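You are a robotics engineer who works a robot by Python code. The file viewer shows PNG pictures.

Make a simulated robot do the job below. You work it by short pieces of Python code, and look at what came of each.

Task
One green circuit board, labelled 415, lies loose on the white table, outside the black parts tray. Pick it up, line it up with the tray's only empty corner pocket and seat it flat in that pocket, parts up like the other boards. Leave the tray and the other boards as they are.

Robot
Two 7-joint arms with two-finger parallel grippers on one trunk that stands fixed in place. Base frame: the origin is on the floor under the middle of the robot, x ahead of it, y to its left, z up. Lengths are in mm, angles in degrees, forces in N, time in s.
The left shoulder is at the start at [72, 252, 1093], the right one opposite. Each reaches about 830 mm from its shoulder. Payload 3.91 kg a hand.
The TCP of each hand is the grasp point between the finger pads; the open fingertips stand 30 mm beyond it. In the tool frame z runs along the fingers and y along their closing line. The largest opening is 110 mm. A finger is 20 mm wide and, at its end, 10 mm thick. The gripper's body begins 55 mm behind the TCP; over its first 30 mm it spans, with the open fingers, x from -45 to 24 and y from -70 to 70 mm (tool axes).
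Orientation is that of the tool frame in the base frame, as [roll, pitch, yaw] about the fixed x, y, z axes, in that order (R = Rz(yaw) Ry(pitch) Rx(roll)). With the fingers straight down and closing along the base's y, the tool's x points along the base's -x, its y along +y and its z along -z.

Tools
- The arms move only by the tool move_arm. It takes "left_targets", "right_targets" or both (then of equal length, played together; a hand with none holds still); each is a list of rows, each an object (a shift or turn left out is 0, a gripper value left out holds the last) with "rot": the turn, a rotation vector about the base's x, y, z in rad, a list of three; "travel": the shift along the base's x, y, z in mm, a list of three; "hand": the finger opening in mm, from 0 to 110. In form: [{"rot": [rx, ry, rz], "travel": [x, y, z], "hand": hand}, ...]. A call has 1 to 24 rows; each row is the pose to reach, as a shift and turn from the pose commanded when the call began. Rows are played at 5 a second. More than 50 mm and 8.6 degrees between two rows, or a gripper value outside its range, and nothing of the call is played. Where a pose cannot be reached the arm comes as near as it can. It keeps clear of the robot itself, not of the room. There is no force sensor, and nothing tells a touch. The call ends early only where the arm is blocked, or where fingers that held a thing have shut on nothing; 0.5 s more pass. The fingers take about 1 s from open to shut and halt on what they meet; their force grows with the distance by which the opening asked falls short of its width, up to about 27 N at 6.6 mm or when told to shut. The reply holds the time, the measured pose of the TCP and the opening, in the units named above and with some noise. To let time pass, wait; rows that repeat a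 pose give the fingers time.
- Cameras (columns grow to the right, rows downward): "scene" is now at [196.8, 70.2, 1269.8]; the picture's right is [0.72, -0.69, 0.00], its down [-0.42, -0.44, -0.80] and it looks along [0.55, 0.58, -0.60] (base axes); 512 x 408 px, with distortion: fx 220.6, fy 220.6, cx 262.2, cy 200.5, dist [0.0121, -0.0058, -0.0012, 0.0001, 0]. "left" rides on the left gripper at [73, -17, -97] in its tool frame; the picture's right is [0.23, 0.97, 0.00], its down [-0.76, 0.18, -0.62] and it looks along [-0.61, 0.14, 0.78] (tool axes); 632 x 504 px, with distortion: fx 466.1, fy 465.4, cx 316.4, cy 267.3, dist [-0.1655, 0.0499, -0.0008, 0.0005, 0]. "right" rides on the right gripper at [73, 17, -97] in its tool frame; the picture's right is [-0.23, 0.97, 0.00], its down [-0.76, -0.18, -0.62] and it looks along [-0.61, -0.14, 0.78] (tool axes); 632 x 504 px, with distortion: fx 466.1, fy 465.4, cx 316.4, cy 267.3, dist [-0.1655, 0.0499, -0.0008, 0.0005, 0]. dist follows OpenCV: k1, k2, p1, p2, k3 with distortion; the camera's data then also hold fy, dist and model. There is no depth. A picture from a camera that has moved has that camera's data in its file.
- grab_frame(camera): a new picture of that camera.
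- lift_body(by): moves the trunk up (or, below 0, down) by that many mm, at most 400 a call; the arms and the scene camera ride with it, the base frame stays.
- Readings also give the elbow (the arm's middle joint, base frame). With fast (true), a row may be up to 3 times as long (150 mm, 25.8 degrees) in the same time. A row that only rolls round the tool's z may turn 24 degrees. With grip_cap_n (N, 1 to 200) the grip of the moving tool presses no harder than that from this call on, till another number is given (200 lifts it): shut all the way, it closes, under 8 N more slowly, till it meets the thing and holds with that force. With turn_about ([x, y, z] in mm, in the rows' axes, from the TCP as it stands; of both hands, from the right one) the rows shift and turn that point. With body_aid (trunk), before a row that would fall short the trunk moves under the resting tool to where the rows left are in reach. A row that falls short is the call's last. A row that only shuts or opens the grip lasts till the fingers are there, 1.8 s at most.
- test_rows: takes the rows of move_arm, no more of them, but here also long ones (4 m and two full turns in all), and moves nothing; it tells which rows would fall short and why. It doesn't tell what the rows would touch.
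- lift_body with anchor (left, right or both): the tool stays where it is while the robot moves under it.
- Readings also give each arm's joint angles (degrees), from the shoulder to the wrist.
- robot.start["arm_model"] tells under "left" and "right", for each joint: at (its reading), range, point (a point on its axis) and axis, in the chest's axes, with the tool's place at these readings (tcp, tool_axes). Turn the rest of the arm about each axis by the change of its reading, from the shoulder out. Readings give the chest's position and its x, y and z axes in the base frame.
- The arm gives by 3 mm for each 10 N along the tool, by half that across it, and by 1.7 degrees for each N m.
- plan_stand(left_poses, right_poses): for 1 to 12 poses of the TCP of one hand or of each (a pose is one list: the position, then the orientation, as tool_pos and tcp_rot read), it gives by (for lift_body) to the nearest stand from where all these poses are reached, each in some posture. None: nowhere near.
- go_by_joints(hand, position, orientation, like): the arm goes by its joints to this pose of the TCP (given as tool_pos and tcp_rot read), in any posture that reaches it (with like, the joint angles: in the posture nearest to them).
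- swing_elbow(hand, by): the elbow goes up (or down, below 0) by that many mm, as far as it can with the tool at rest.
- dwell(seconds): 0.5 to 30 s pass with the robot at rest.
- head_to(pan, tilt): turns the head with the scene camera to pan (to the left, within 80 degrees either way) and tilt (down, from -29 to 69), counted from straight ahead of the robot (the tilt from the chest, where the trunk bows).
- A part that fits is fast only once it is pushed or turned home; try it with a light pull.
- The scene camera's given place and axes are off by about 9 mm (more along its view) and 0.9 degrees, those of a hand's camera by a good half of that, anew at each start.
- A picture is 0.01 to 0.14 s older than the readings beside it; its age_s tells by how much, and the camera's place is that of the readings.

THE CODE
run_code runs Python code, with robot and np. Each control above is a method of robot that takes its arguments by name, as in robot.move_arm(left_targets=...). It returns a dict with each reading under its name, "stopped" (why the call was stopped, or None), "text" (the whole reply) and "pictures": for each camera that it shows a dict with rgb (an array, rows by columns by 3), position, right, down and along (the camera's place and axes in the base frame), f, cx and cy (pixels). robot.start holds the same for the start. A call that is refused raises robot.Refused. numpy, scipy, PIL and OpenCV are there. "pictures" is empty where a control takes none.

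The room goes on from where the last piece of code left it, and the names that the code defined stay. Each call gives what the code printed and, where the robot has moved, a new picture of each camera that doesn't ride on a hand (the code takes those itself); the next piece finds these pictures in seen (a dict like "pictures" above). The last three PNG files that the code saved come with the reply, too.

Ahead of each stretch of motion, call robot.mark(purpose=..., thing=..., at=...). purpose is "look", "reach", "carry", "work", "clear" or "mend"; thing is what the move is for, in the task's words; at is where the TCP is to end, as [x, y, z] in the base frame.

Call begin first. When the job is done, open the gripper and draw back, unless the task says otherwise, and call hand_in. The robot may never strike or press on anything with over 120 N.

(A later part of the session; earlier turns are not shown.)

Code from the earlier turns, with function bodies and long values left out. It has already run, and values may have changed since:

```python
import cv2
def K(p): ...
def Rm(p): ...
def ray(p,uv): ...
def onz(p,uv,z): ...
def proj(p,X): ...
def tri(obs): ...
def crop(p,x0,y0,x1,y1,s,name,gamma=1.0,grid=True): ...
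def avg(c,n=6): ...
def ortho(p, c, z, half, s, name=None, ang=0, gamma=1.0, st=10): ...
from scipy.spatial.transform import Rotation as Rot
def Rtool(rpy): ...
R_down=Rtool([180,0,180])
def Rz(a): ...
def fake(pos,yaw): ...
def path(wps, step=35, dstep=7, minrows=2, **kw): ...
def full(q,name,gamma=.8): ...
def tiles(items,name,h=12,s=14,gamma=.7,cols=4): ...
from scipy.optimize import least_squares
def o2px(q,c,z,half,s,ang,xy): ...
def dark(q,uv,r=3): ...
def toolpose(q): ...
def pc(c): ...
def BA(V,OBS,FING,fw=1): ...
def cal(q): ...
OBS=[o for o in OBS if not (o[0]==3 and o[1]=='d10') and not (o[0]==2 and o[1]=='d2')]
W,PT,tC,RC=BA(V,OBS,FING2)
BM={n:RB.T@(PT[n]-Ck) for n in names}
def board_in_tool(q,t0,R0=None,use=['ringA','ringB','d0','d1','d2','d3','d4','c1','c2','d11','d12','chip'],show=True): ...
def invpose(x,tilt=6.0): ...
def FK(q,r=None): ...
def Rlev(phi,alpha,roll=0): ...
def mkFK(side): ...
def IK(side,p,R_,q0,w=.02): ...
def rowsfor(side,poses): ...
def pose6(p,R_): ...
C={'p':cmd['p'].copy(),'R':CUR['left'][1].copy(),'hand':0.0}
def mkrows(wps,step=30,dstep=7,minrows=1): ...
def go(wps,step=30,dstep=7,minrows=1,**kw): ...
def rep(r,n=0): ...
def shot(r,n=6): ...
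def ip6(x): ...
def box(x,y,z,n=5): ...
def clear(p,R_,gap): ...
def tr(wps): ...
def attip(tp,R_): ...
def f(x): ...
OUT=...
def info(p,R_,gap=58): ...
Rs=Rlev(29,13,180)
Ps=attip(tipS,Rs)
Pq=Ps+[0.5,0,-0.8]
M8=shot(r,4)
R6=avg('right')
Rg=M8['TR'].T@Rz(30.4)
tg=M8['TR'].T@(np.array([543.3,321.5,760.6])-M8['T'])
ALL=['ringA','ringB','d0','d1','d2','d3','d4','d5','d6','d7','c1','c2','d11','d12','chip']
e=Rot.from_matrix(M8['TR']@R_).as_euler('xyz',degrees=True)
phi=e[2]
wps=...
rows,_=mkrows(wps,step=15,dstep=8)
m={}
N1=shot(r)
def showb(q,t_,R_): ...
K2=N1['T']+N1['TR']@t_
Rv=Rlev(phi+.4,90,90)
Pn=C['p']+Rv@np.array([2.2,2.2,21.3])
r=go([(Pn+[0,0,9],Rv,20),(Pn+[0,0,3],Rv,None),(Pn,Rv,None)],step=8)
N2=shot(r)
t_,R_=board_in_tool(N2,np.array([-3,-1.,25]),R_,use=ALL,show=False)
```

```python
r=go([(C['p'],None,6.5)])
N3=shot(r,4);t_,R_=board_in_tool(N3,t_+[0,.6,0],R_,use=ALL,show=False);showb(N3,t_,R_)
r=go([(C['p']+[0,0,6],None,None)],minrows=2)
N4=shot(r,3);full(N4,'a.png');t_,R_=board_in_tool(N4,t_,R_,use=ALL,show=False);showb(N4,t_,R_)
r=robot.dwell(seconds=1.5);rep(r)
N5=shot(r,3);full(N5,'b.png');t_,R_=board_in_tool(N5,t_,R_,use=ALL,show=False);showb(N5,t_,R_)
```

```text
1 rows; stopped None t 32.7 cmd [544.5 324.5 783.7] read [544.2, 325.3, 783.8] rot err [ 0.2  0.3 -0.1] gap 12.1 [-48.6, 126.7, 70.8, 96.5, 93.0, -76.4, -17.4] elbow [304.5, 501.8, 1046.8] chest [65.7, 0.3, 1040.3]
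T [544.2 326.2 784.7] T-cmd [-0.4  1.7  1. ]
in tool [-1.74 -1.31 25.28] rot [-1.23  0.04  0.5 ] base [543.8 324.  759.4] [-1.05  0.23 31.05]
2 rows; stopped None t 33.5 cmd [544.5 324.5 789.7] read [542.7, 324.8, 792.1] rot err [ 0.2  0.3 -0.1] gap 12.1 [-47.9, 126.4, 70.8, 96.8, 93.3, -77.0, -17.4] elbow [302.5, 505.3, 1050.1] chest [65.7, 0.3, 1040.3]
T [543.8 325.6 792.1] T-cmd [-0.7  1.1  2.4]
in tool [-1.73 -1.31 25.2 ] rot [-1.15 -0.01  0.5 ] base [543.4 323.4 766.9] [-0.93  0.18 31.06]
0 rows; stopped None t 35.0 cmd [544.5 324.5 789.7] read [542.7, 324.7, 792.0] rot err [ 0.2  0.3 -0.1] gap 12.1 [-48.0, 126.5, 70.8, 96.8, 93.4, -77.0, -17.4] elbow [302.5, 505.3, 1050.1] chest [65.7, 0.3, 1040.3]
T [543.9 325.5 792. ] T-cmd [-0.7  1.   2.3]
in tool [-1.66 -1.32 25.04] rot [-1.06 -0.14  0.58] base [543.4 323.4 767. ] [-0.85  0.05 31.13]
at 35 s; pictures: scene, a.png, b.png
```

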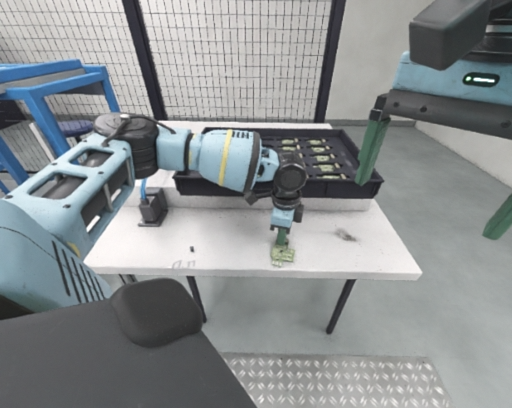

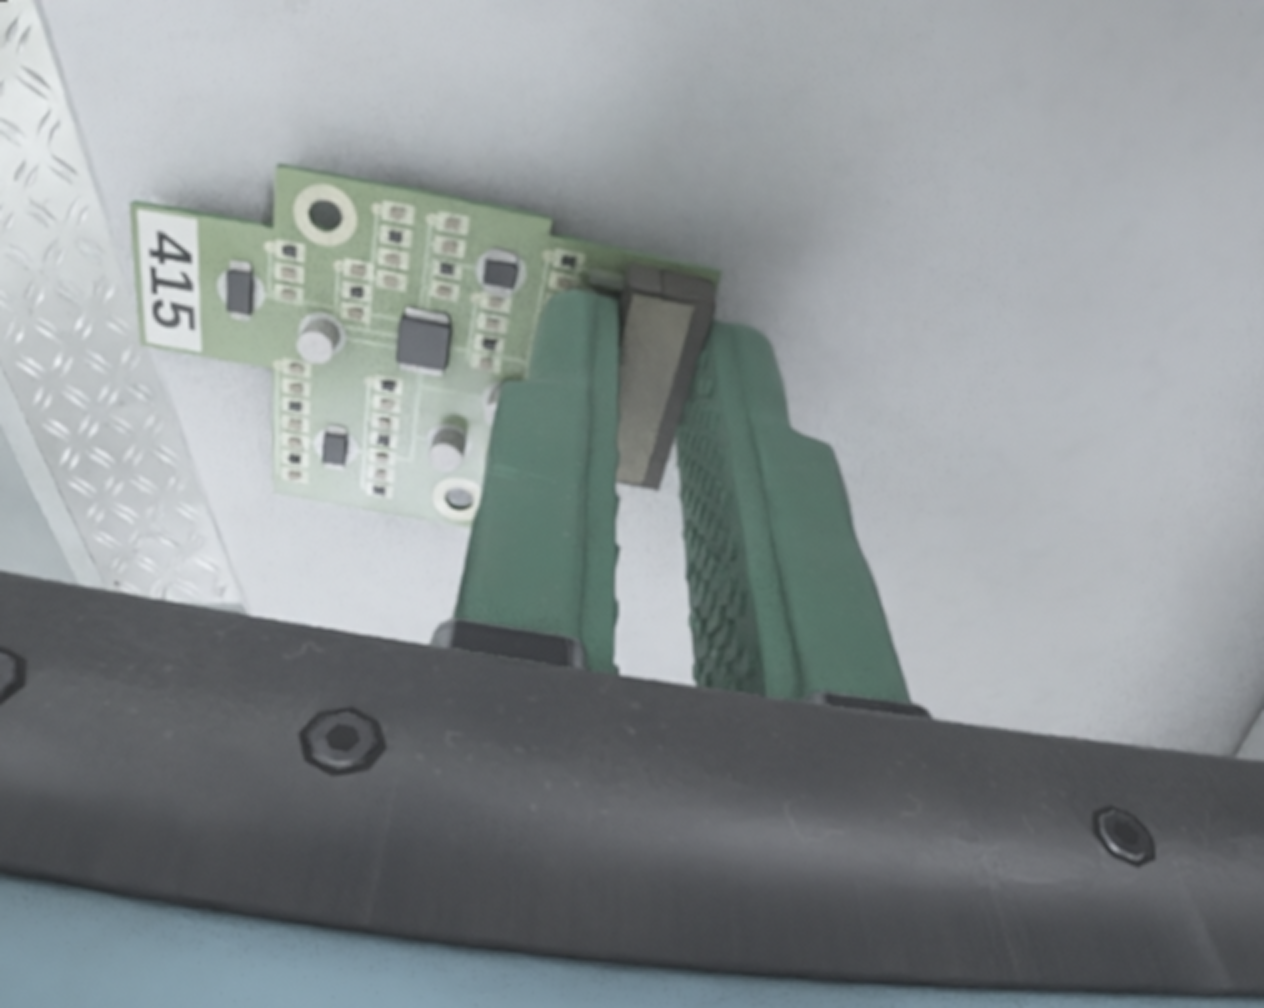

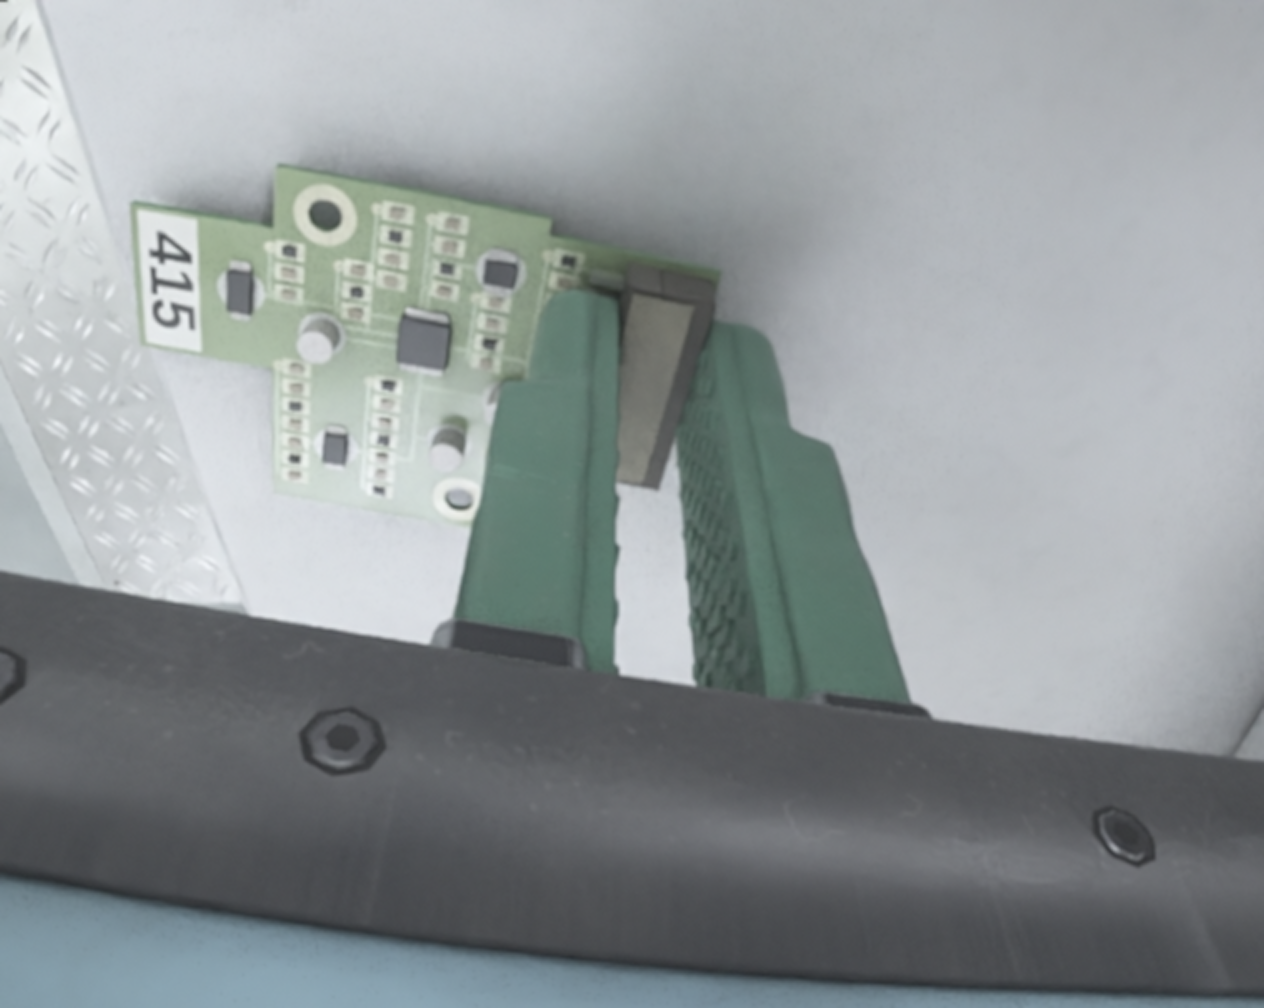

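```python
tb,Rb=t_,R_
OUTk=np.c_[OUT-[35,0],np.full(len(OUT),-10.)]
def Y(a): return Rz(a)@R_down
wps=[((544,326,802),Y(-62),None),((535,342,848),Y(-86),None),((521,371,902),Y(-112),None),((511,400,948),Y(-127),None),((510,428,964),Y(-132),None),((528,500,964),Y(-134.7),None),((550,537,952),Y(-134.7),None),((556.5,544,936),Y(-134.7),None),((557,544.5,930),Y(-134.7),None)]
rows,_=mkrows(wps,step=19,dstep=8);print(len(rows))
m={};mb=[]
for row in rows:
    p=C['p']+row['travel'];Q=Rot.from_rotvec(row['rot']).as_matrix()@C['R'];c=clear(p,Q,12)
    for k,v in c.items(): m[k]=np.minimum(m.get(k,v),v)
    X=(OUTk@Rb.T+tb)@Q.T+p;dep=(X[:,0]+X[:,1]-743)*.7071;mb.append((round(dep.min()),round(dep.max()),round(X[:,2].min())))
print(m,mb)
assert min(m[k][1] for k in ('body','cam','wrist','motor'))>12
assert all(b<155 or a>200 or z>915 for a,b,z in mb)
robot.mark(purpose='carry',thing='green circuit board 415',at=[557,544.5,902])
r=go(wps,step=19,dstep=8)
N6=shot(r,8);full(N6,'a.png',.7)
ortho(N6,(555.3,544.2),871.7,(110,80),6,'b.png',ang=-44.7,st=10,gamma=.6);
```

```text
23
{'body': array([106.7,  13. ]), 'cam': array([131.9,  21. ]), 'wrist': array([176.7,  22. ]), 'motor': array([106.7,  62. ]), 'fing': array([21.7, -5. ]), 'carr': array([92.7, 40. ])} [(9, 101, 766), (11, 104, 778), (15, 106, 789), (19, 109, 801), (24, 111, 812), (28, 114, 826), (33, 117, 839), (39, 120, 853), (45, 123, 866), (53, 127, 882), (61, 132, 897), (70, 136, 912), (82, 145, 920), (94, 155, 928), (111, 172, 928), (127, 188, 928), (144, 204, 928), (160, 220, 928), (174, 234, 924), (188, 248, 920), (202, 262, 916), (212, 271, 900), (212, 272, 894)]
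23 rows; stopped None t 40.1 cmd [557.  544.5 930. ] read [556.8, 545.7, 930.3] rot err [ 0.1 -0.2  0.1] gap 12.1 [-34.8, 116.8, 74.3, 68.1, 97.3, -96.2, -130.6] elbow [253.4, 537.0, 1080.6] chest [65.7, -0.2, 1040.5]
T [557.7 546.6 930.8] T-cmd [0.7 2.1 0.8]
at 40 s; pictures: scene, a.png, b.png
```

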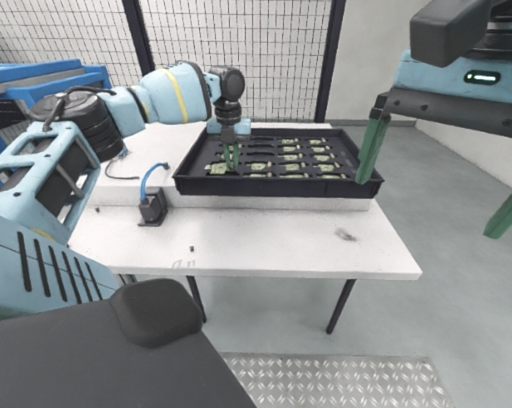

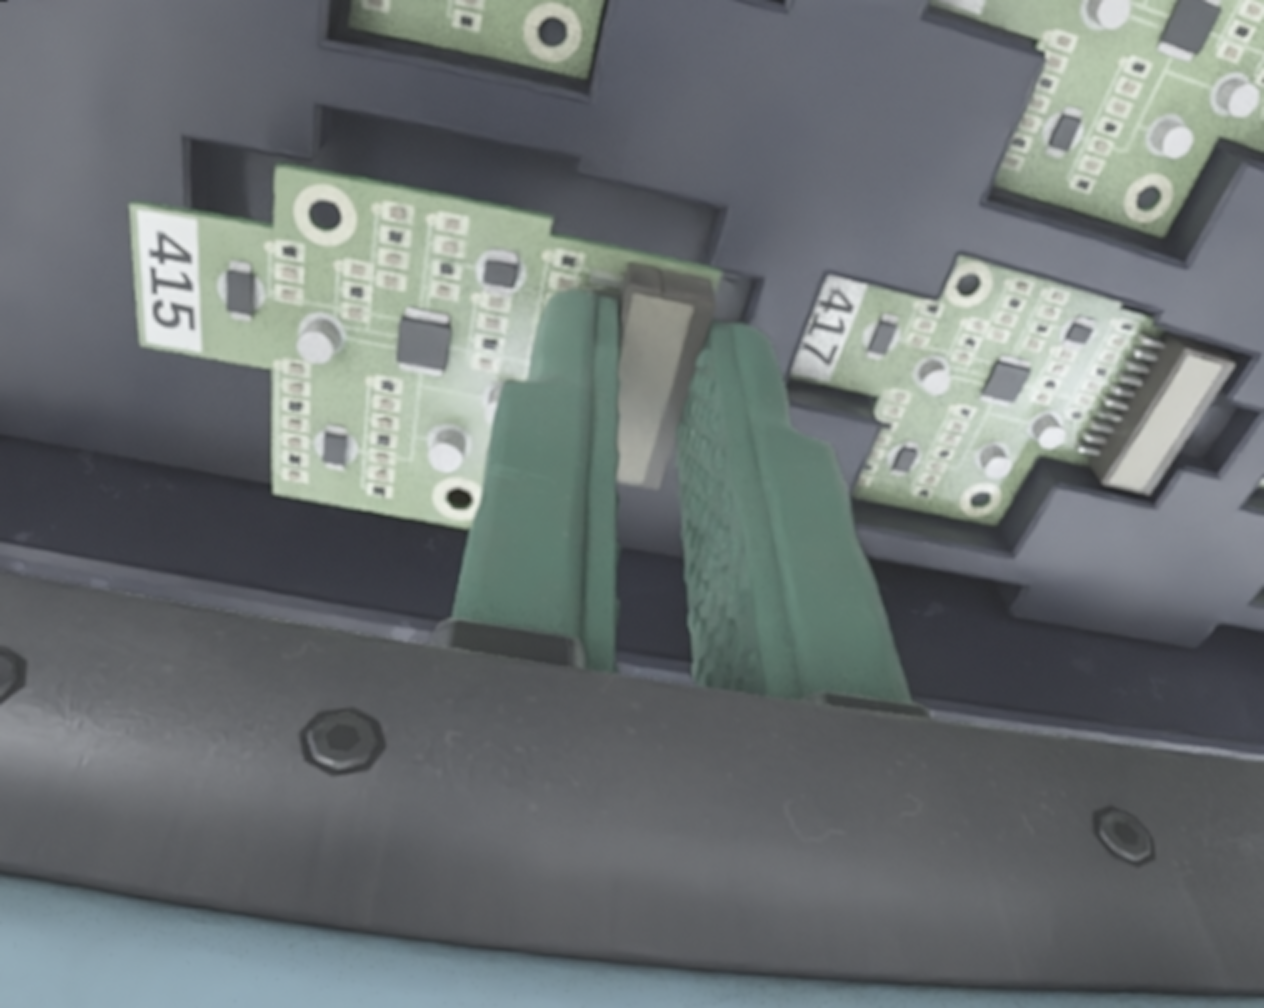

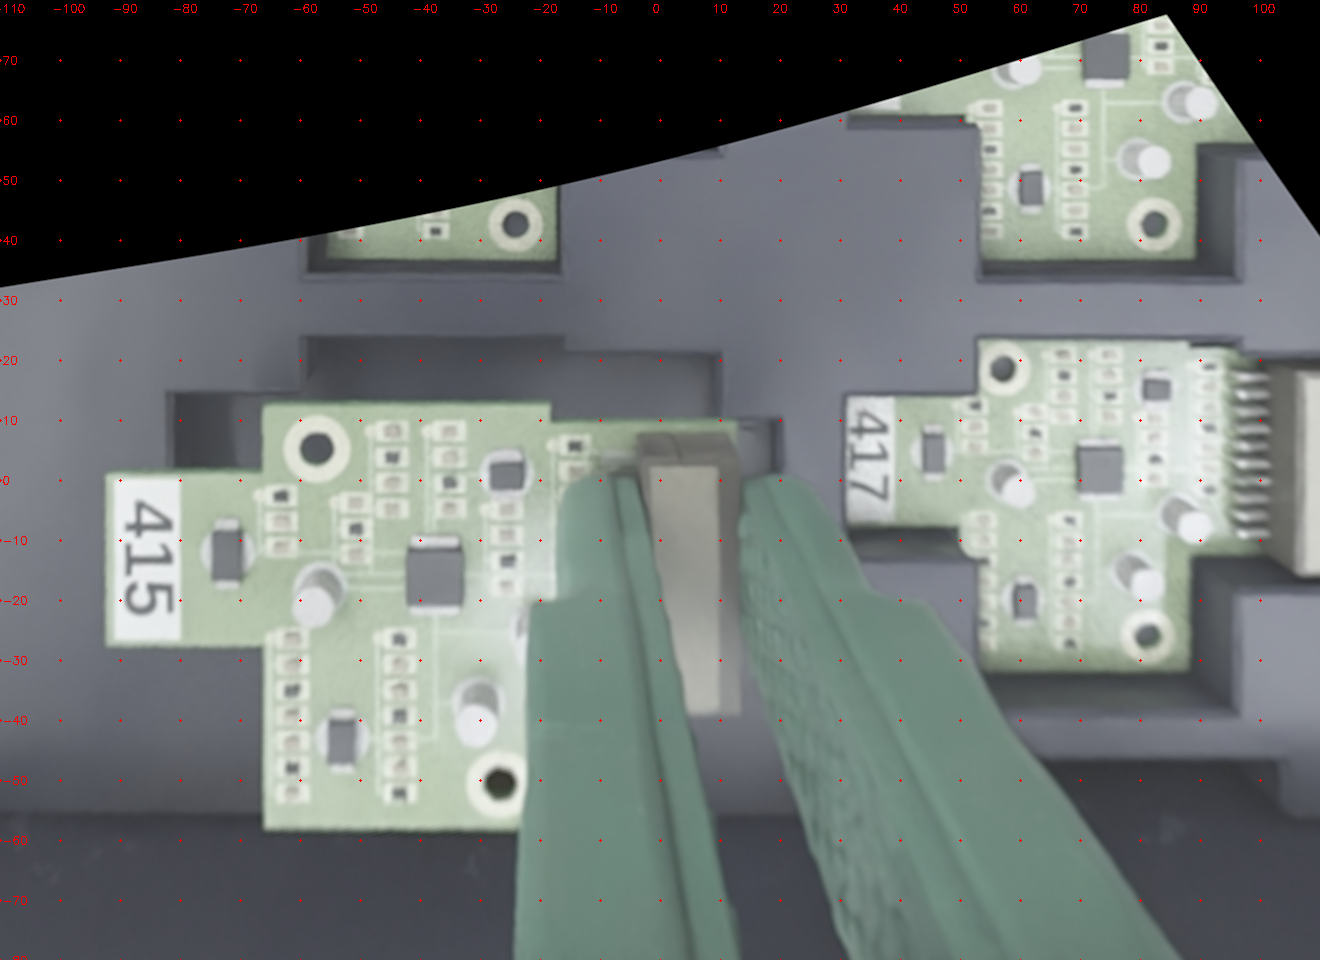

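```python
PC=np.array([555.3,544.2]);uP=np.array([np.cos(np.radians(-44.7)),np.sin(np.radians(-44.7))]);vP=np.array([-uP[1],uP[0]])
def uvz(X): X=np.atleast_2d(X);return np.c_[(X[:,:2]-PC)@uP,(X[:,:2]-PC)@vP,X[:,2]]
vis=[0,1,3,8,9,10,7,11]
OUTt=OUTk+[0,0,1.6]
uv=pc((OUTt@Rb.T+tb-tC)@RC)
ex=pc((np.array([BM[n] for n in ('ringA','ringB','k3','k0')])@Rb.T+tb-tC)@RC)
tiles([(N6,uv[i]) for i in vis]+[(N6,e) for e in ex],'a.png',gamma=1)
print(np.round(uv[vis],1).tolist(),np.round(ex,1).tolist())
o=ortho(N6,PC-30*uP+20*vP,871.7,(70,30),11,'b.png',ang=-44.7,st=5,gamma=.5)
print(np.round(uvz((OUTk@Rb.T+tb)@N6['TR'].T+N6['T']),1))
```

```text
[[64.8, 102.9], [70.3, 174.4], [137.1, 248.4], [274.3, 116.8], [275.7, 108.6], [137.6, 83.2], [359.5, 134.4], [136.9, 114.7]] [[229.2, 250.3], [161.9, 107.4], [346.4, 149.6], [321.3, 239.7]]
[[-80.4  11.6 895.3]
 [-80.1 -12.3 895.7]
 [-58.1 -12.1 895.8]
 [-57.7 -37.6 896.2]
 [-17.7 -37.  896.3]
 [-18.  -16.5 896. ]
 [  7.6 -16.2 896. ]
 [  7.1  19.8 895.5]
 [-18.5  19.5 895.4]
 [-18.5  22.  895.4]
 [-58.5  21.4 895.2]
 [-58.4  11.9 895.4]]
at 40 s; pictures: a.png, b.png
```

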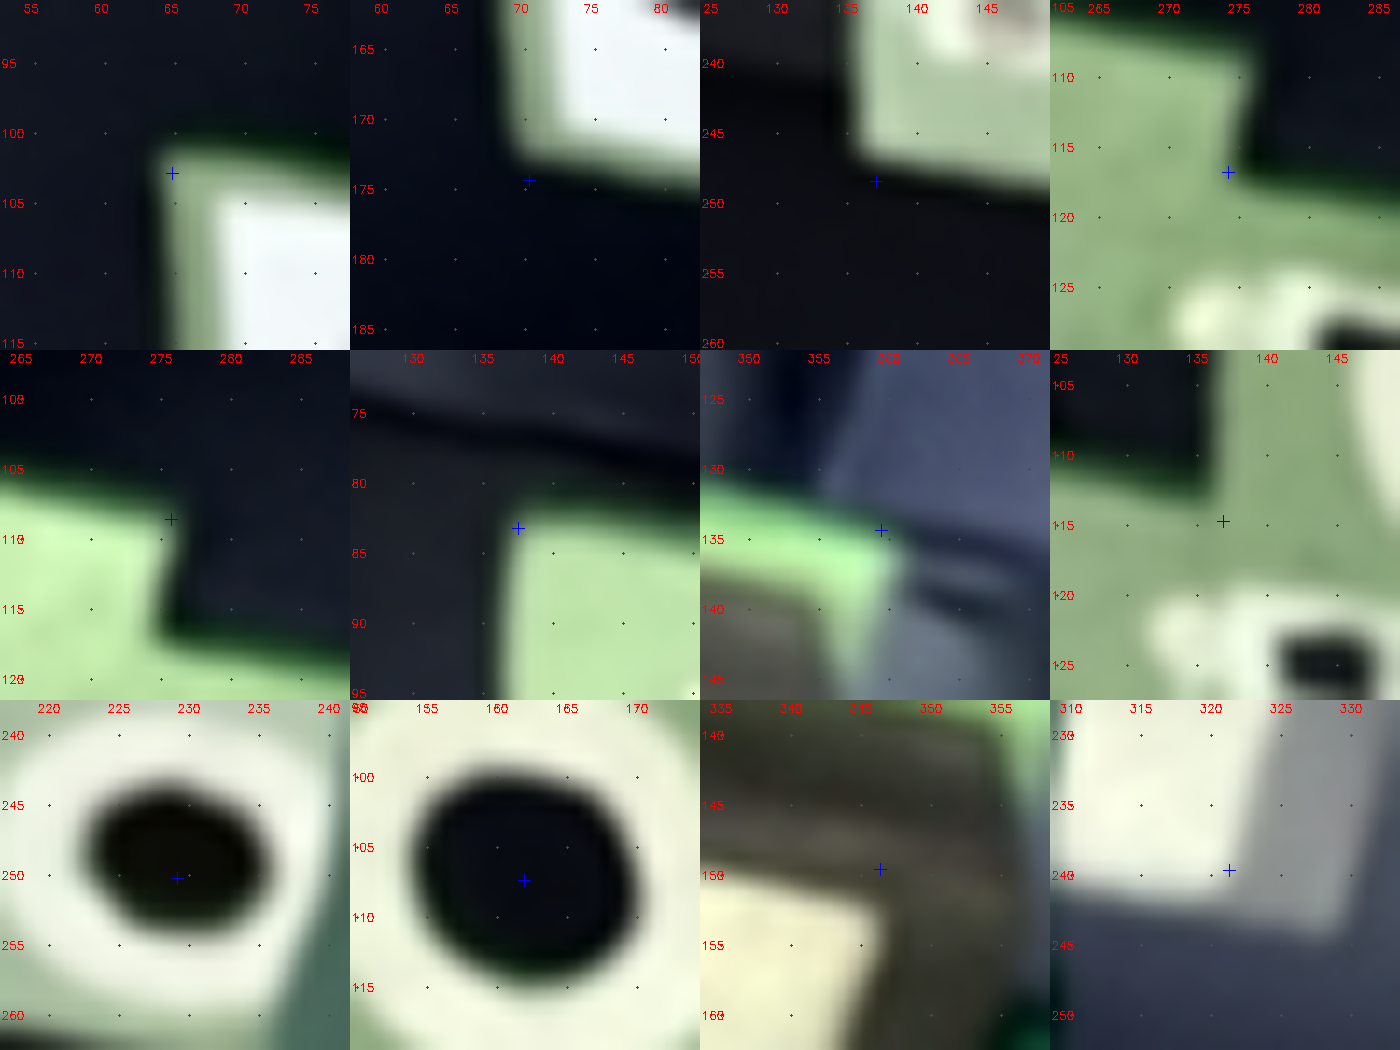

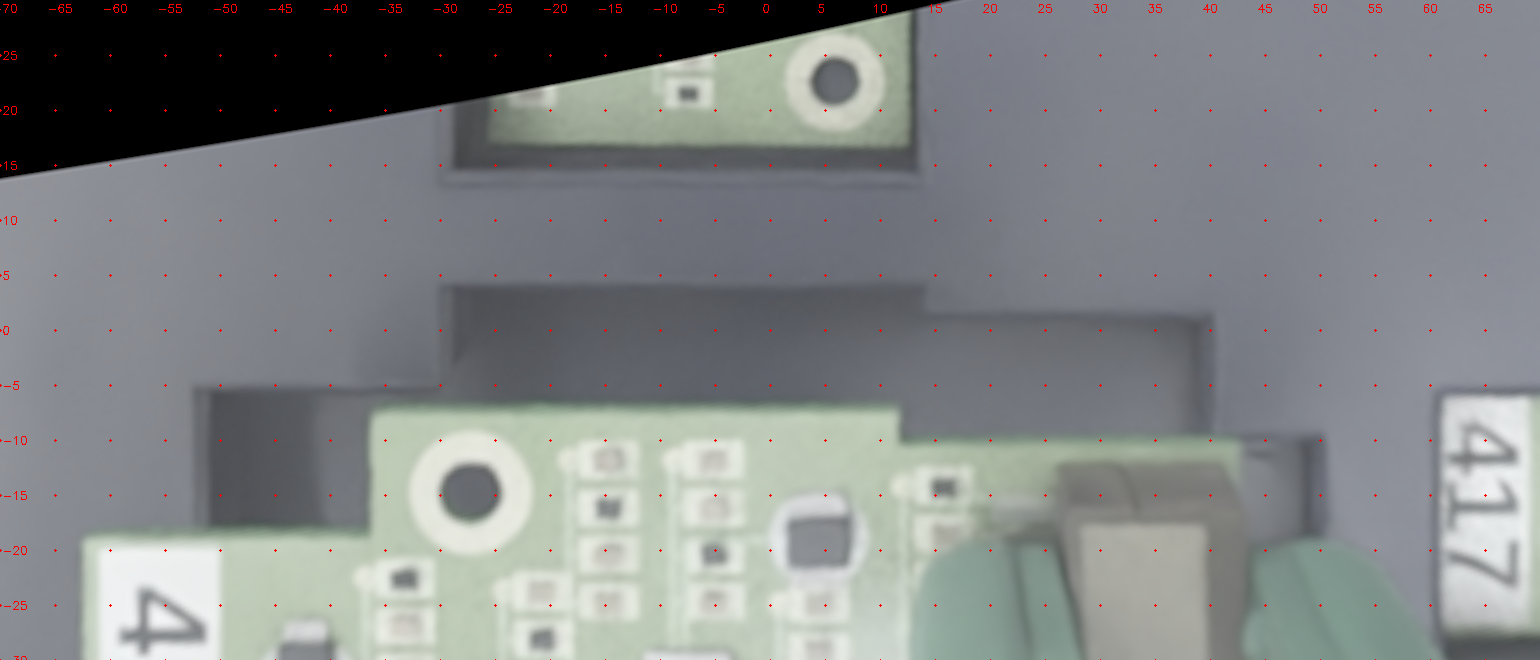

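```python
A_=np.vstack([OUTt[vis],[BM[n] for n in ('ringA','ringB','k3','k0')]])
U_=np.array([(64.0,101.6),(69.5,172.8),(135.7,246.6),(274.5,117.8),(276,108.6),(137.0,82.2),(361.3,135.8),(136,113.4),(229,249.4),(162.2,107.3),(346.7,152.5),(321.3,242)])
Rid=R_down.T@Rz(90)
def f(x): return (pc((A_@(Rid@Rot.from_rotvec(np.radians(x[3:])).as_matrix()).T+x[:3]-tC)@RC)-U_).ravel()
so=least_squares(f,np.r_[tb,0,0,0]);print(np.round(so.x,2),np.round(so.fun,1),np.round(.4*np.sqrt(np.diag(np.linalg.inv(so.jac.T@so.jac))),2))
tb=so.x[:3];Rb=Rid@Rot.from_rotvec(np.radians(so.x[3:])).as_matrix()
def bstate(q): print('beige centre uvz',np.round(uvz(q['T']+q['TR']@tb),2),'rpy vs pocket frame',np.round(Rot.from_matrix(Rz(44.7)@q['TR']@Rb).as_euler('xyz',degrees=True),2))
bstate(N6)
# height of the tray's surface: pocket corners seen now and in the first two views
pts6={'p0':(-82.5,14.9),'p1':(-60.3,24.2),'p2':(20.5,10.5)}
for n,a in pts6.items():
    uv6=proj(N6,[*(PC+a[0]*uP+a[1]*vP),871.7])[0]
    X,e=tri([(N6,uv6)]+[(W[o[0]],o[2]) for o in OBS if o[1]==n]);print(n,np.round(uvz(X),1),e)
# neighbour 417 as a ruler
nb={'ringA':(1148,636),'ringB':(1003,368),'chip':(1100,469),'c2':(934,452),'c1':(1024,601),'c3':(1156,389),'d0':(1069,643),'d1':(1069,581),'d2':(1069,520),'d10':(1063,375),'d9':(1109,396),'d8':(1155,459),'d11':(1035,433)}
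U2=[o2px(N6,PC,871.7,(110,80),6,-44.7,v) for v in nb.values()]+[np.array(v)/2-.25 for v in [(1142,492),(1103,485),(1188,349),(1235,360)]]
A2=np.array([BM[n] for n in list(nb)+['k0','k1','k2','k3']])
def f2(x): return (proj(N6,A2@(Rz(-44.7)@Rot.from_euler('xyz',x[3:],degrees=True).as_matrix()).T+x[:3])-U2).ravel()
s2=least_squares(f2,[*(PC+112*uP),871.7,0,0,0]);print('417',np.round(uvz(s2.x[:3]),1),np.round(s2.x[3:],2),s2.fun.std())
```

```text
[-1.51 -1.35 23.57  0.2  -0.74  0.2 ] [-0.2 -0.4  0.1 -0.3  0.8  0.2  0.2 -0.3  0.3  0.8 -0.2  0.1 -0.4  0.5
  0.2  0.5 -0.3  0.5 -0.8 -0.5  0.5 -0.4 -0.3 -0.6] [0.11 0.05 0.24 0.2  0.21 0.09]
beige centre uvz [[ -1.32   2.   907.2 ]] rpy vs pocket frame [ 0.37 -0.78  0.37]
p0 [[-81.7  14.  870.4]] [array([3.8, 1.9]), array([1.1, 0. ]), array([0.2, 0.2])]
p1 [[-59.5  23.4 870.3]] [array([3.5, 1.8]), array([ 0.9, -0. ]), array([0.2, 0.1])]
p2 [[ 20.2   9.7 869.6]] [array([-2.2, -0.4]), array([-0. ,  0.3]), array([-0.8, -0.1])]
417 [[108.9   3.  875.7]] [1.21 0.07 0.56] 1.171737795158987
at 40 s; pictures: none, as the robot has not moved
```

```python
print(np.round(s2.fun.reshape(-1,2),1).tolist())
n=len(nb)
s3=least_squares(lambda x:f2(np.r_[x[:3],0,0,x[3]])[:2*n],[*(PC+112*uP),871.7,0]);print(np.round(uvz(s3.x[:3]),1),s3.x[3],s3.fun.std())
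ortho(N6,PC+78*uP,871.7,(62,50),11,'a.png',ang=-44.7,st=5,gamma=.6);
ortho(W[1],PC+10*uP,871.7,(110,40),6,'b.png',ang=-44.7,st=10,gamma=.6);
ortho(W[0],PC+10*uP+30*vP,871.7,(110,70),6,'c.png',ang=-44.7,st=10,gamma=.6);
```

```text
[[0.0, 0.8], [-0.0, 0.1], [-0.3, -0.0], [-1.8, -0.5], [-0.9, -0.1], [1.1, -0.0], [-0.5, 0.5], [-0.4, 0.6], [0.2, 0.2], [0.4, -0.2], [0.9, -0.7], [0.9, -0.3], [0.0, -0.6], [1.0, -1.6], [2.8, -1.8], [0.6, 1.9], [-4.0, 1.6]]
[[110.9   1.4 872.1]] 0.24429103665867077 0.31838732233327216
at 40 s; pictures: a.png, b.png, c.png
```

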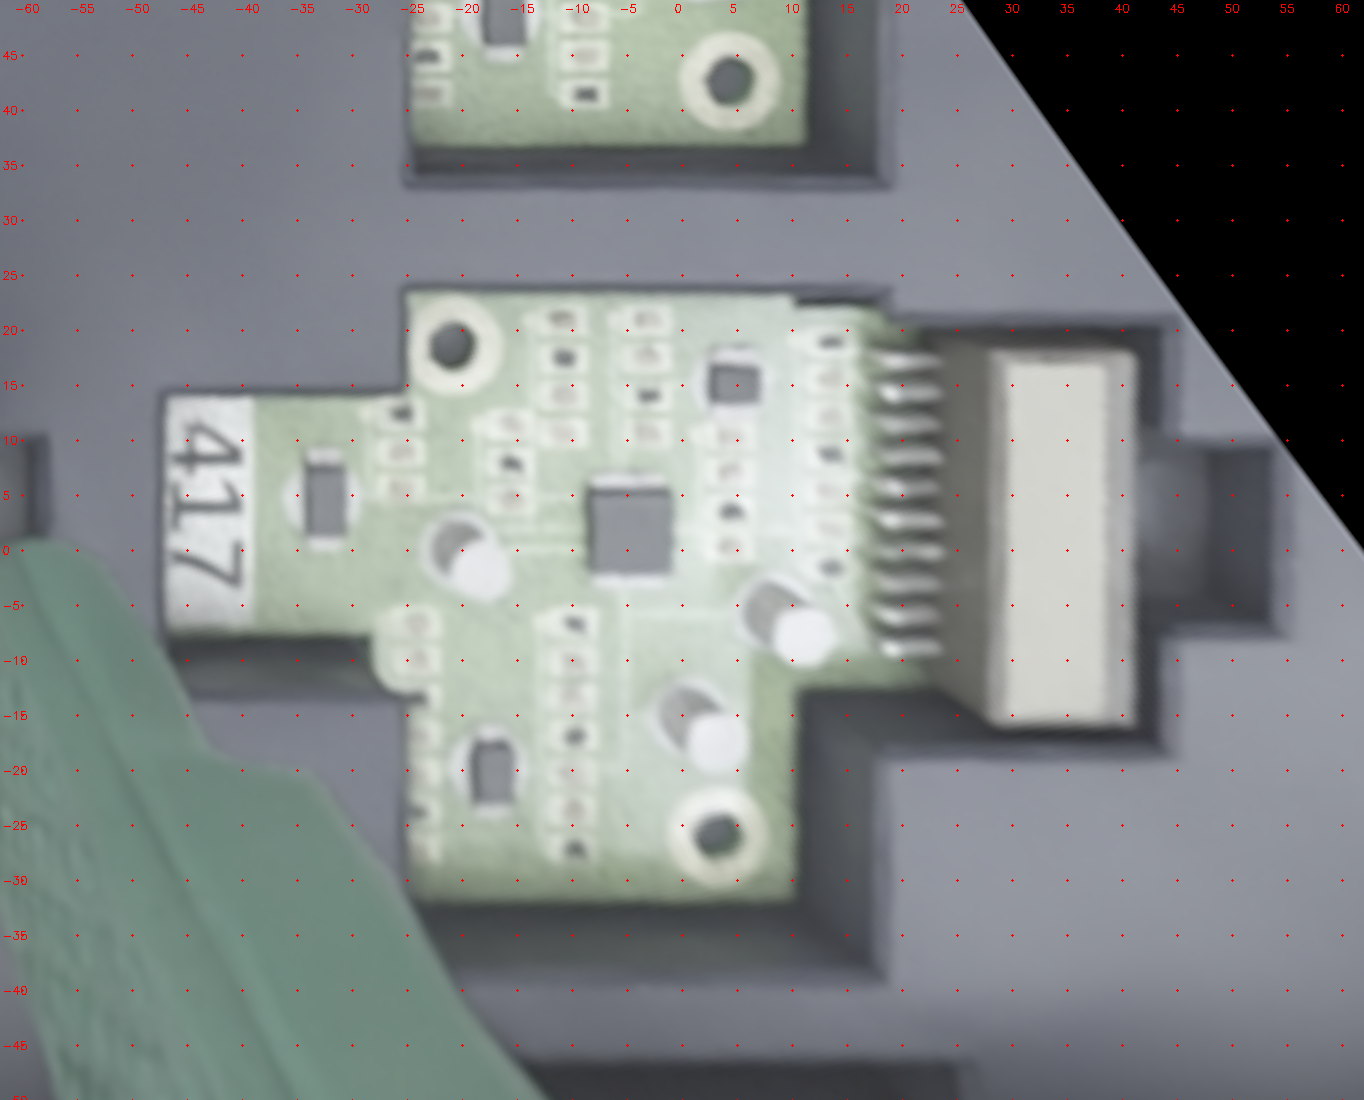

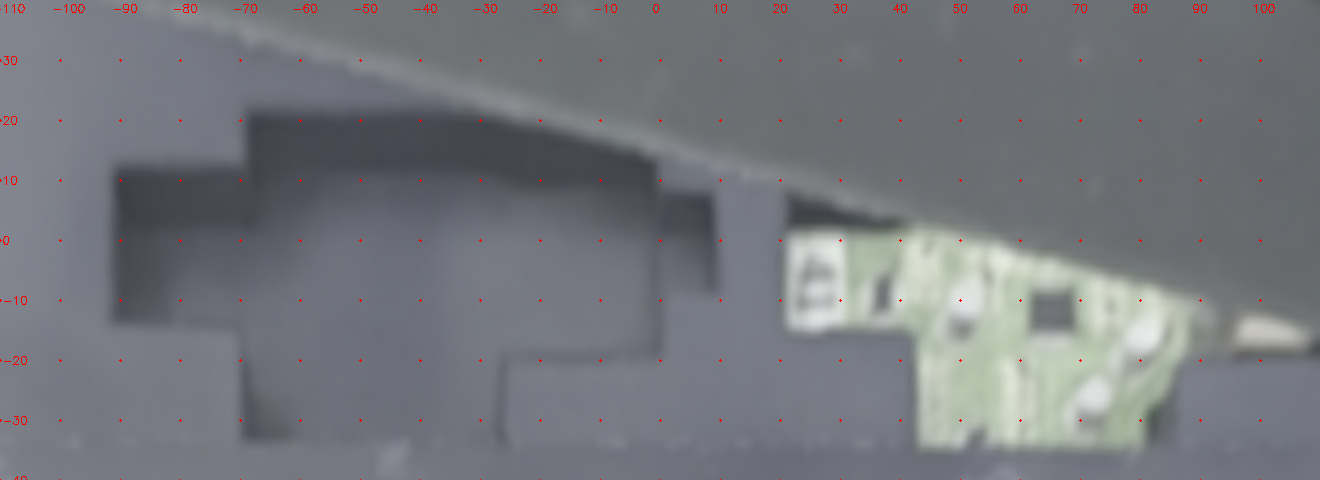

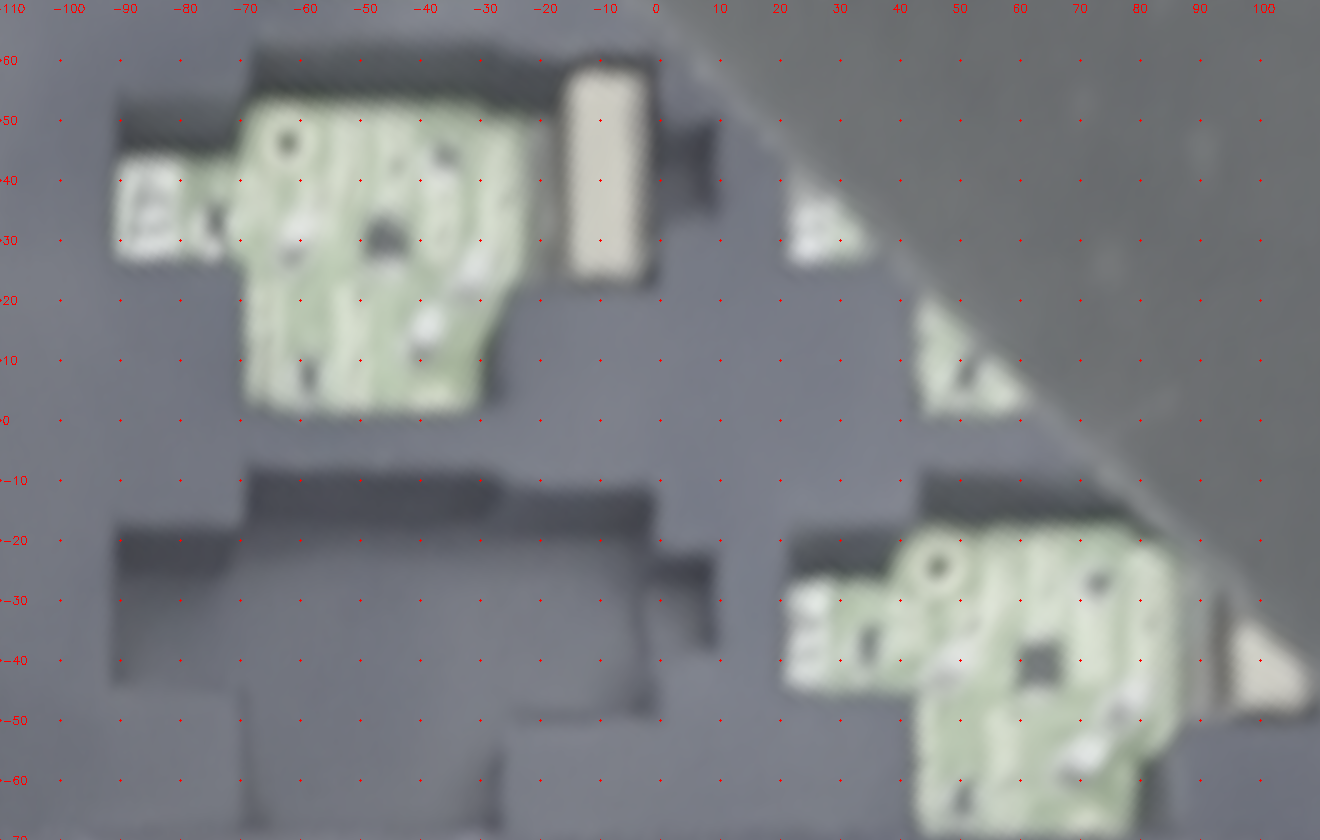

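```python
def d3(du,dv,dz): return np.r_[du*uP+dv*vP,dz]
P1=C['p']+d3(.4,-.6,-21.5)
r=go([(P1+[0,0,4],Y(-135.1),None),(P1,Y(-135.1),None)],step=9)
N7=shot(r,8);full(N7,'a.png',.7)
# register this view to the former one through the tray's surface
def register(q,show=True):
    cs=[(-82.5,17.5),(-60,29),(-16,29),(10,24),(31,17),(53,28.5),(97,28.5),(99,-42),(31,56),(122,-21)]
    def prep(o): g=np.log(o.mean(2)+5).astype(np.float32);g=np.minimum(g,np.median(g)+.25);return g-cv2.GaussianBlur(g,(0,0),12)
    q=dict(q)
    for it in range(2):
        A=[];B=[]
        for c in cs:
            X=PC+c[0]*uP+c[1]*vP;hh=(6,4) if c[0]<-80 or c in[(10,24),(31,17),(99,-42),(31,56),(122,-21)] else (6,6)
            T_=prep(ortho(N6,X,871.9,(hh[0]+3,hh[1]+3),10,ang=-44.7))[30:-30,30:-30];I_=prep(ortho(q,X,871.9,(hh[0]+3,hh[1]+3),10,ang=-44.7))
            M=cv2.matchTemplate(I_,T_,cv2.TM_CCOEFF_NORMED);j,i=np.unravel_index(M.argmax(),M.shape)
            uv=proj(q,[*(X+(i/10-3)*uP-(j/10-3)*vP),871.9])[0]
            if M.max()>.8 and 15<uv[0]<617 and 15<uv[1]<330: A.append([*X,871.9]);B.append(uv)
        A=np.array(A);B=np.array(B)
        def mk(x):
            w=dict(q);b=Rot.from_rotvec(np.radians(x[3:])).as_matrix()@q['TR'];a=q['T']+x[:3];Rc=b@RC;w.update(position=a+b@tC,right=Rc[:,0],down=Rc[:,1],along=Rc[:,2],T=a,TR=b);return w
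        s=least_squares(lambda x:np.r_[(proj(mk(x),A)-B).ravel()/.4,x[3:]/.12],np.zeros(6),loss='soft_l1');q=mk(s.x)
        if show: print(len(A),np.round(s.x,2),s.fun.std().round(2))
    return q
N7r=register(N7);bstate(N7r);print('TCP',uvz(N7r['T']))
ortho(N7r,PC-30*uP-5*vP,871.9,(70,45),10,'b.png',ang=-44.7,st=5,gamma=.5);
```

```text
3 rows; stopped None t 41.2 cmd [556.9 543.8 908.5] read [557.0, 543.2, 910.5] rot err [ 0.1 -0.1 -0. ] gap 12.1 [-39.1, 116.0, 76.9, 69.2, 95.9, -94.4, -130.5] elbow [246.8, 536.3, 1073.6] chest [65.5, 0.7, 1040.6]
T [558.  544.5 911.3] T-cmd [1.1 0.7 2.8]
9 [ 0.78  0.83 -1.23  0.12  0.04 -0.05] 6.44
9 [ 0.07 -0.06  0.1   0.12  0.02 -0.02] 5.47
beige centre uvz [[2.9000e-01 1.9000e+00 8.8661e+02]] rpy vs pocket frame [ 0.51 -0.55 -0.26]
TCP [[  1.7376217    3.27284258 910.18004737]]
at 41 s; pictures: scene, a.png, b.png
```

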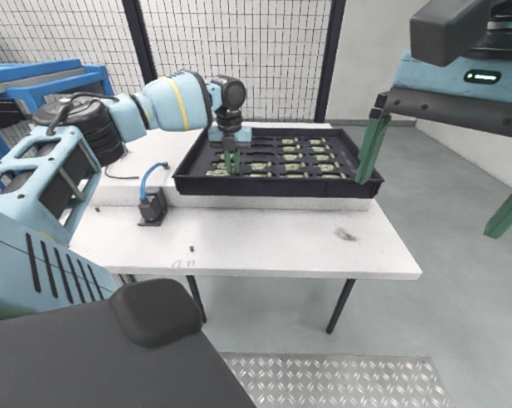

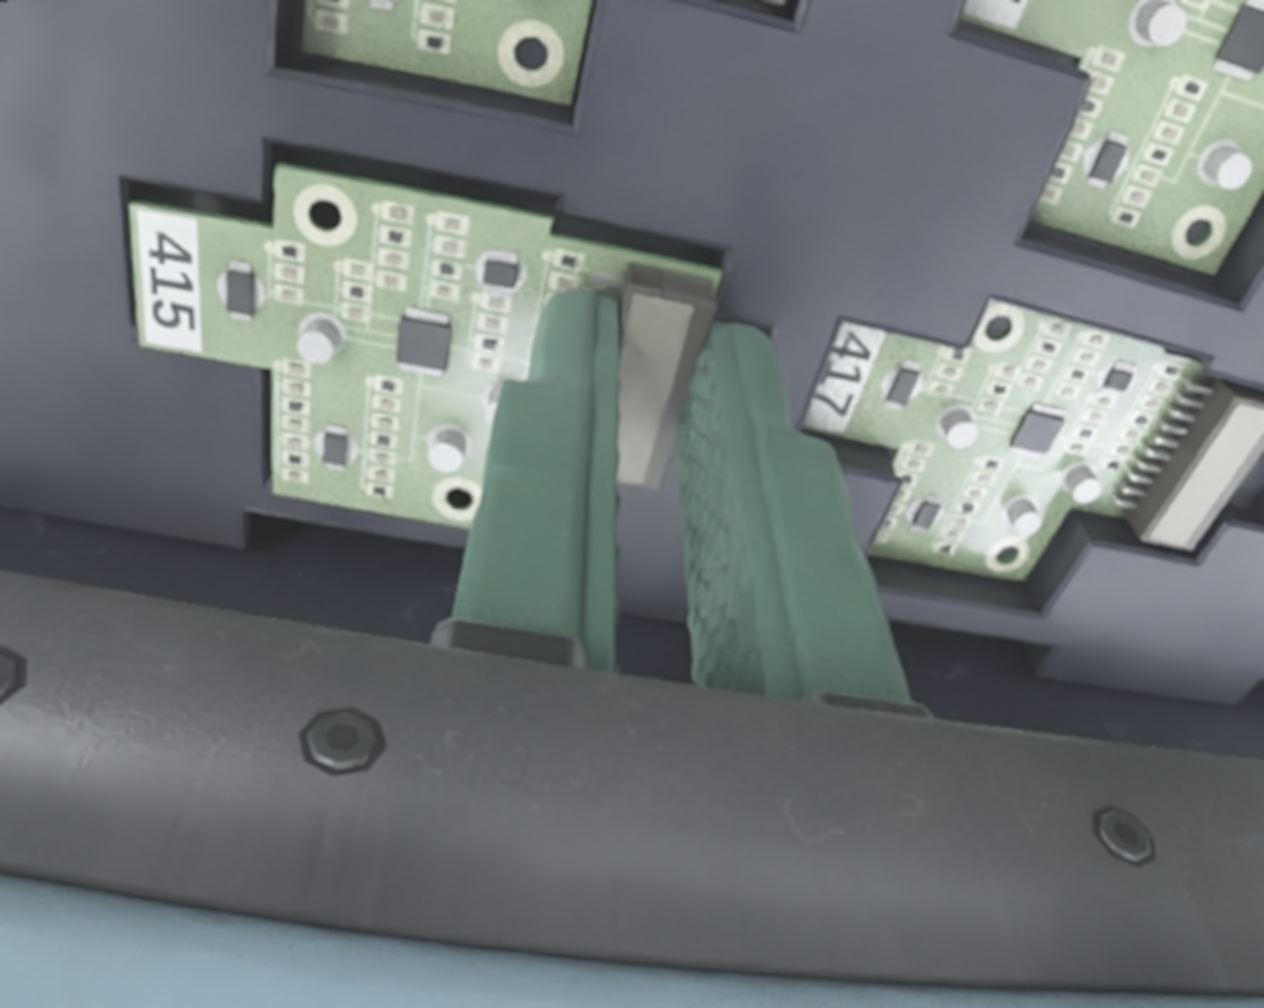

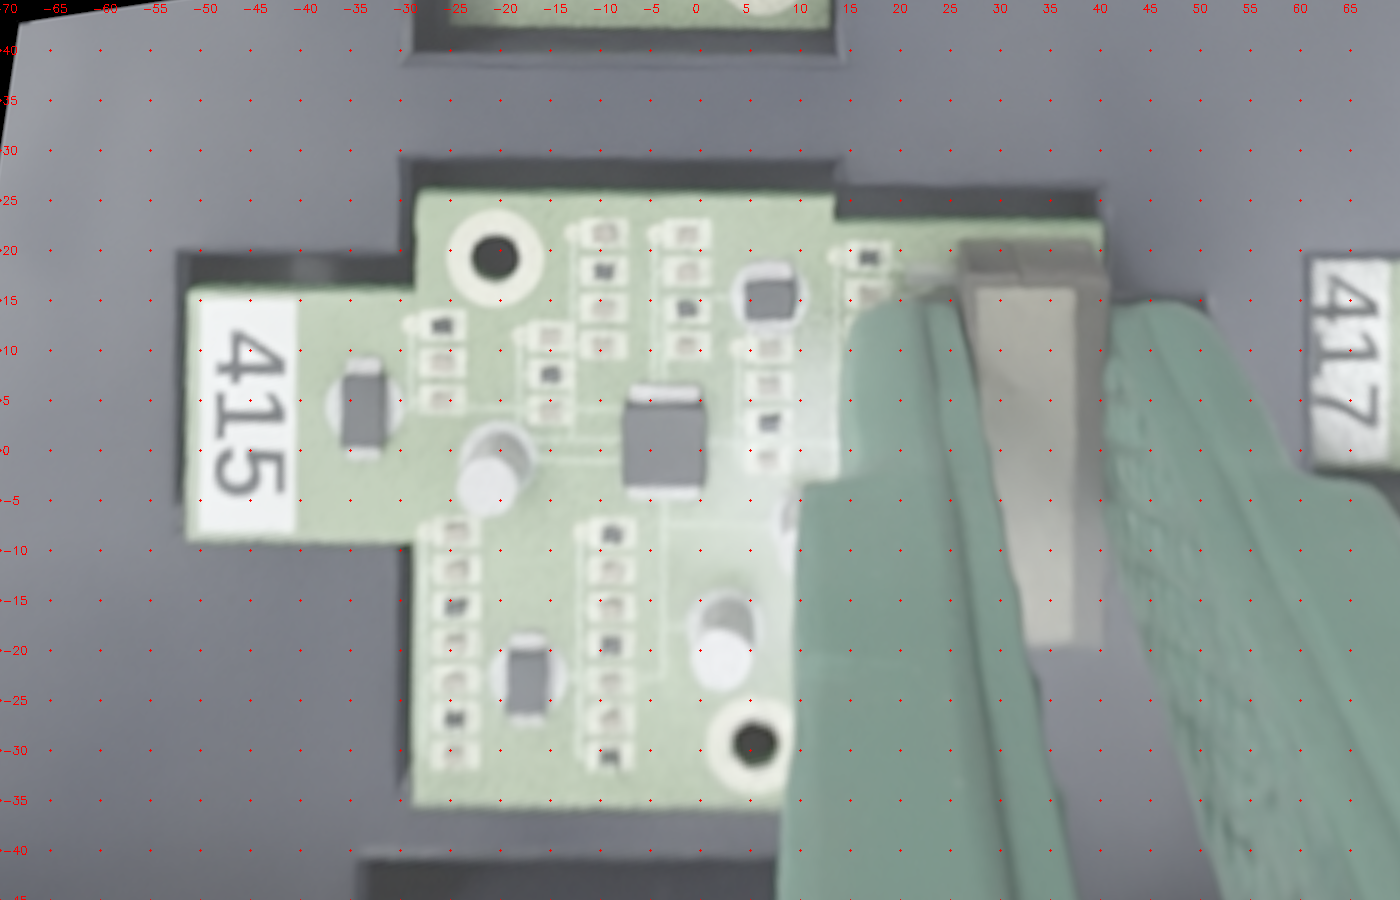

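```python
import inspect
def register(q,show=True):
    cs=[((-60,33),(4,3)),((-16,33),(4,3)),((31,15),(3,3)),((53,28.5),(4,6)),((97,28.5),(4,6)),((97,-40),(4,3)),((31,58),(3,3)),((103,-47),(4,3))]
    def prep(o): g=np.log(o.mean(2)+5).astype(np.float32);g=np.minimum(g,np.median(g)+.15);return g-cv2.GaussianBlur(g,(0,0),10)
    q=dict(q);q0=dict(q);x0=np.zeros(6)
    def mk(x):
        w=dict(q0);b=Rot.from_rotvec(np.radians(x[3:])).as_matrix()@q0['TR'];a=q0['T']+x[:3];Rc=b@RC;w.update(position=a+b@tC,right=Rc[:,0],down=Rc[:,1],along=Rc[:,2],T=a,TR=b);return w
    for it in range(2):
        A=[];B=[]
        for c,hh in cs:
            X=PC+c[0]*uP+c[1]*vP
            T_=prep(ortho(N6,X,871.9,(hh[0]+3,hh[1]+3),10,ang=-44.7))[30:-30,30:-30];I_=prep(ortho(q,X,871.9,(hh[0]+3,hh[1]+3),10,ang=-44.7))
            M=cv2.matchTemplate(I_,T_,cv2.TM_CCOEFF_NORMED);j,i=np.unravel_index(M.argmax(),M.shape)
            uv=proj(q,[*(X+(i/10-3)*uP-(j/10-3)*vP),871.9])[0]
            if M.max()>.75 and 10<uv[0]<622 and 10<uv[1]<335: A.append([*X,871.9]);B.append(uv)
        A=np.array(A);B=np.array(B)
        s=least_squares(lambda x:np.r_[(proj(mk(x),A)-B).ravel()/.4,x[3:]/.12],x0,loss='soft_l1');q=mk(s.x);x0=s.x
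    if show: print(len(A),np.round(s.x,2),s.fun.std().round(2))
    return q
np.set_printoptions(suppress=True)
N7r=register(N7);bstate(N7r)
e=np.array([-.95,1.35])-uvz(N7r['T']+N7r['TR']@tb)[0,:2];print(e);assert np.abs(e).max()<2
P2=C['p']+d3(e[0],e[1],-3.5)
r=go([(P2,None,None)],minrows=2)
N8=shot(r,8);N8r=register(N8);bstate(N8r);print('TCP',uvz(N8r['T']))
ortho(N8r,PC-30*uP-5*vP,871.9,(70,45),10,'b.png',ang=-44.7,st=5,gamma=.5);
```

```text
7 [ 0.69  0.78 -1.24  0.18  0.02 -0.04] 5.42
beige centre uvz [[  0.21   1.79 886.5 ]] rpy vs pocket frame [ 0.5  -0.61 -0.23]
[-1.15597404 -0.4420696 ]
2 rows; stopped None t 42.0 cmd [555.7 544.3 905. ] read [555.9, 545.2, 905.3] rot err [ 0.2 -0.1  0. ] gap 12.1 [-39.3, 115.6, 76.7, 69.8, 95.9, -94.0, -130.2] elbow [246.9, 539.8, 1073.3] chest [65.4, 0.6, 1040.6]
T [556.5 545.4 906.3] T-cmd [0.8 1.1 1.3]
7 [ 0.53  0.09  0.05  0.1   0.03 -0.05] 5.69
beige centre uvz [[ -1.12   0.69 882.82]] rpy vs pocket frame [ 0.36 -0.57 -0.16]
TCP [[  0.31750455   2.12356879 906.38700513]]
at 42 s; pictures: scene, b.png
```

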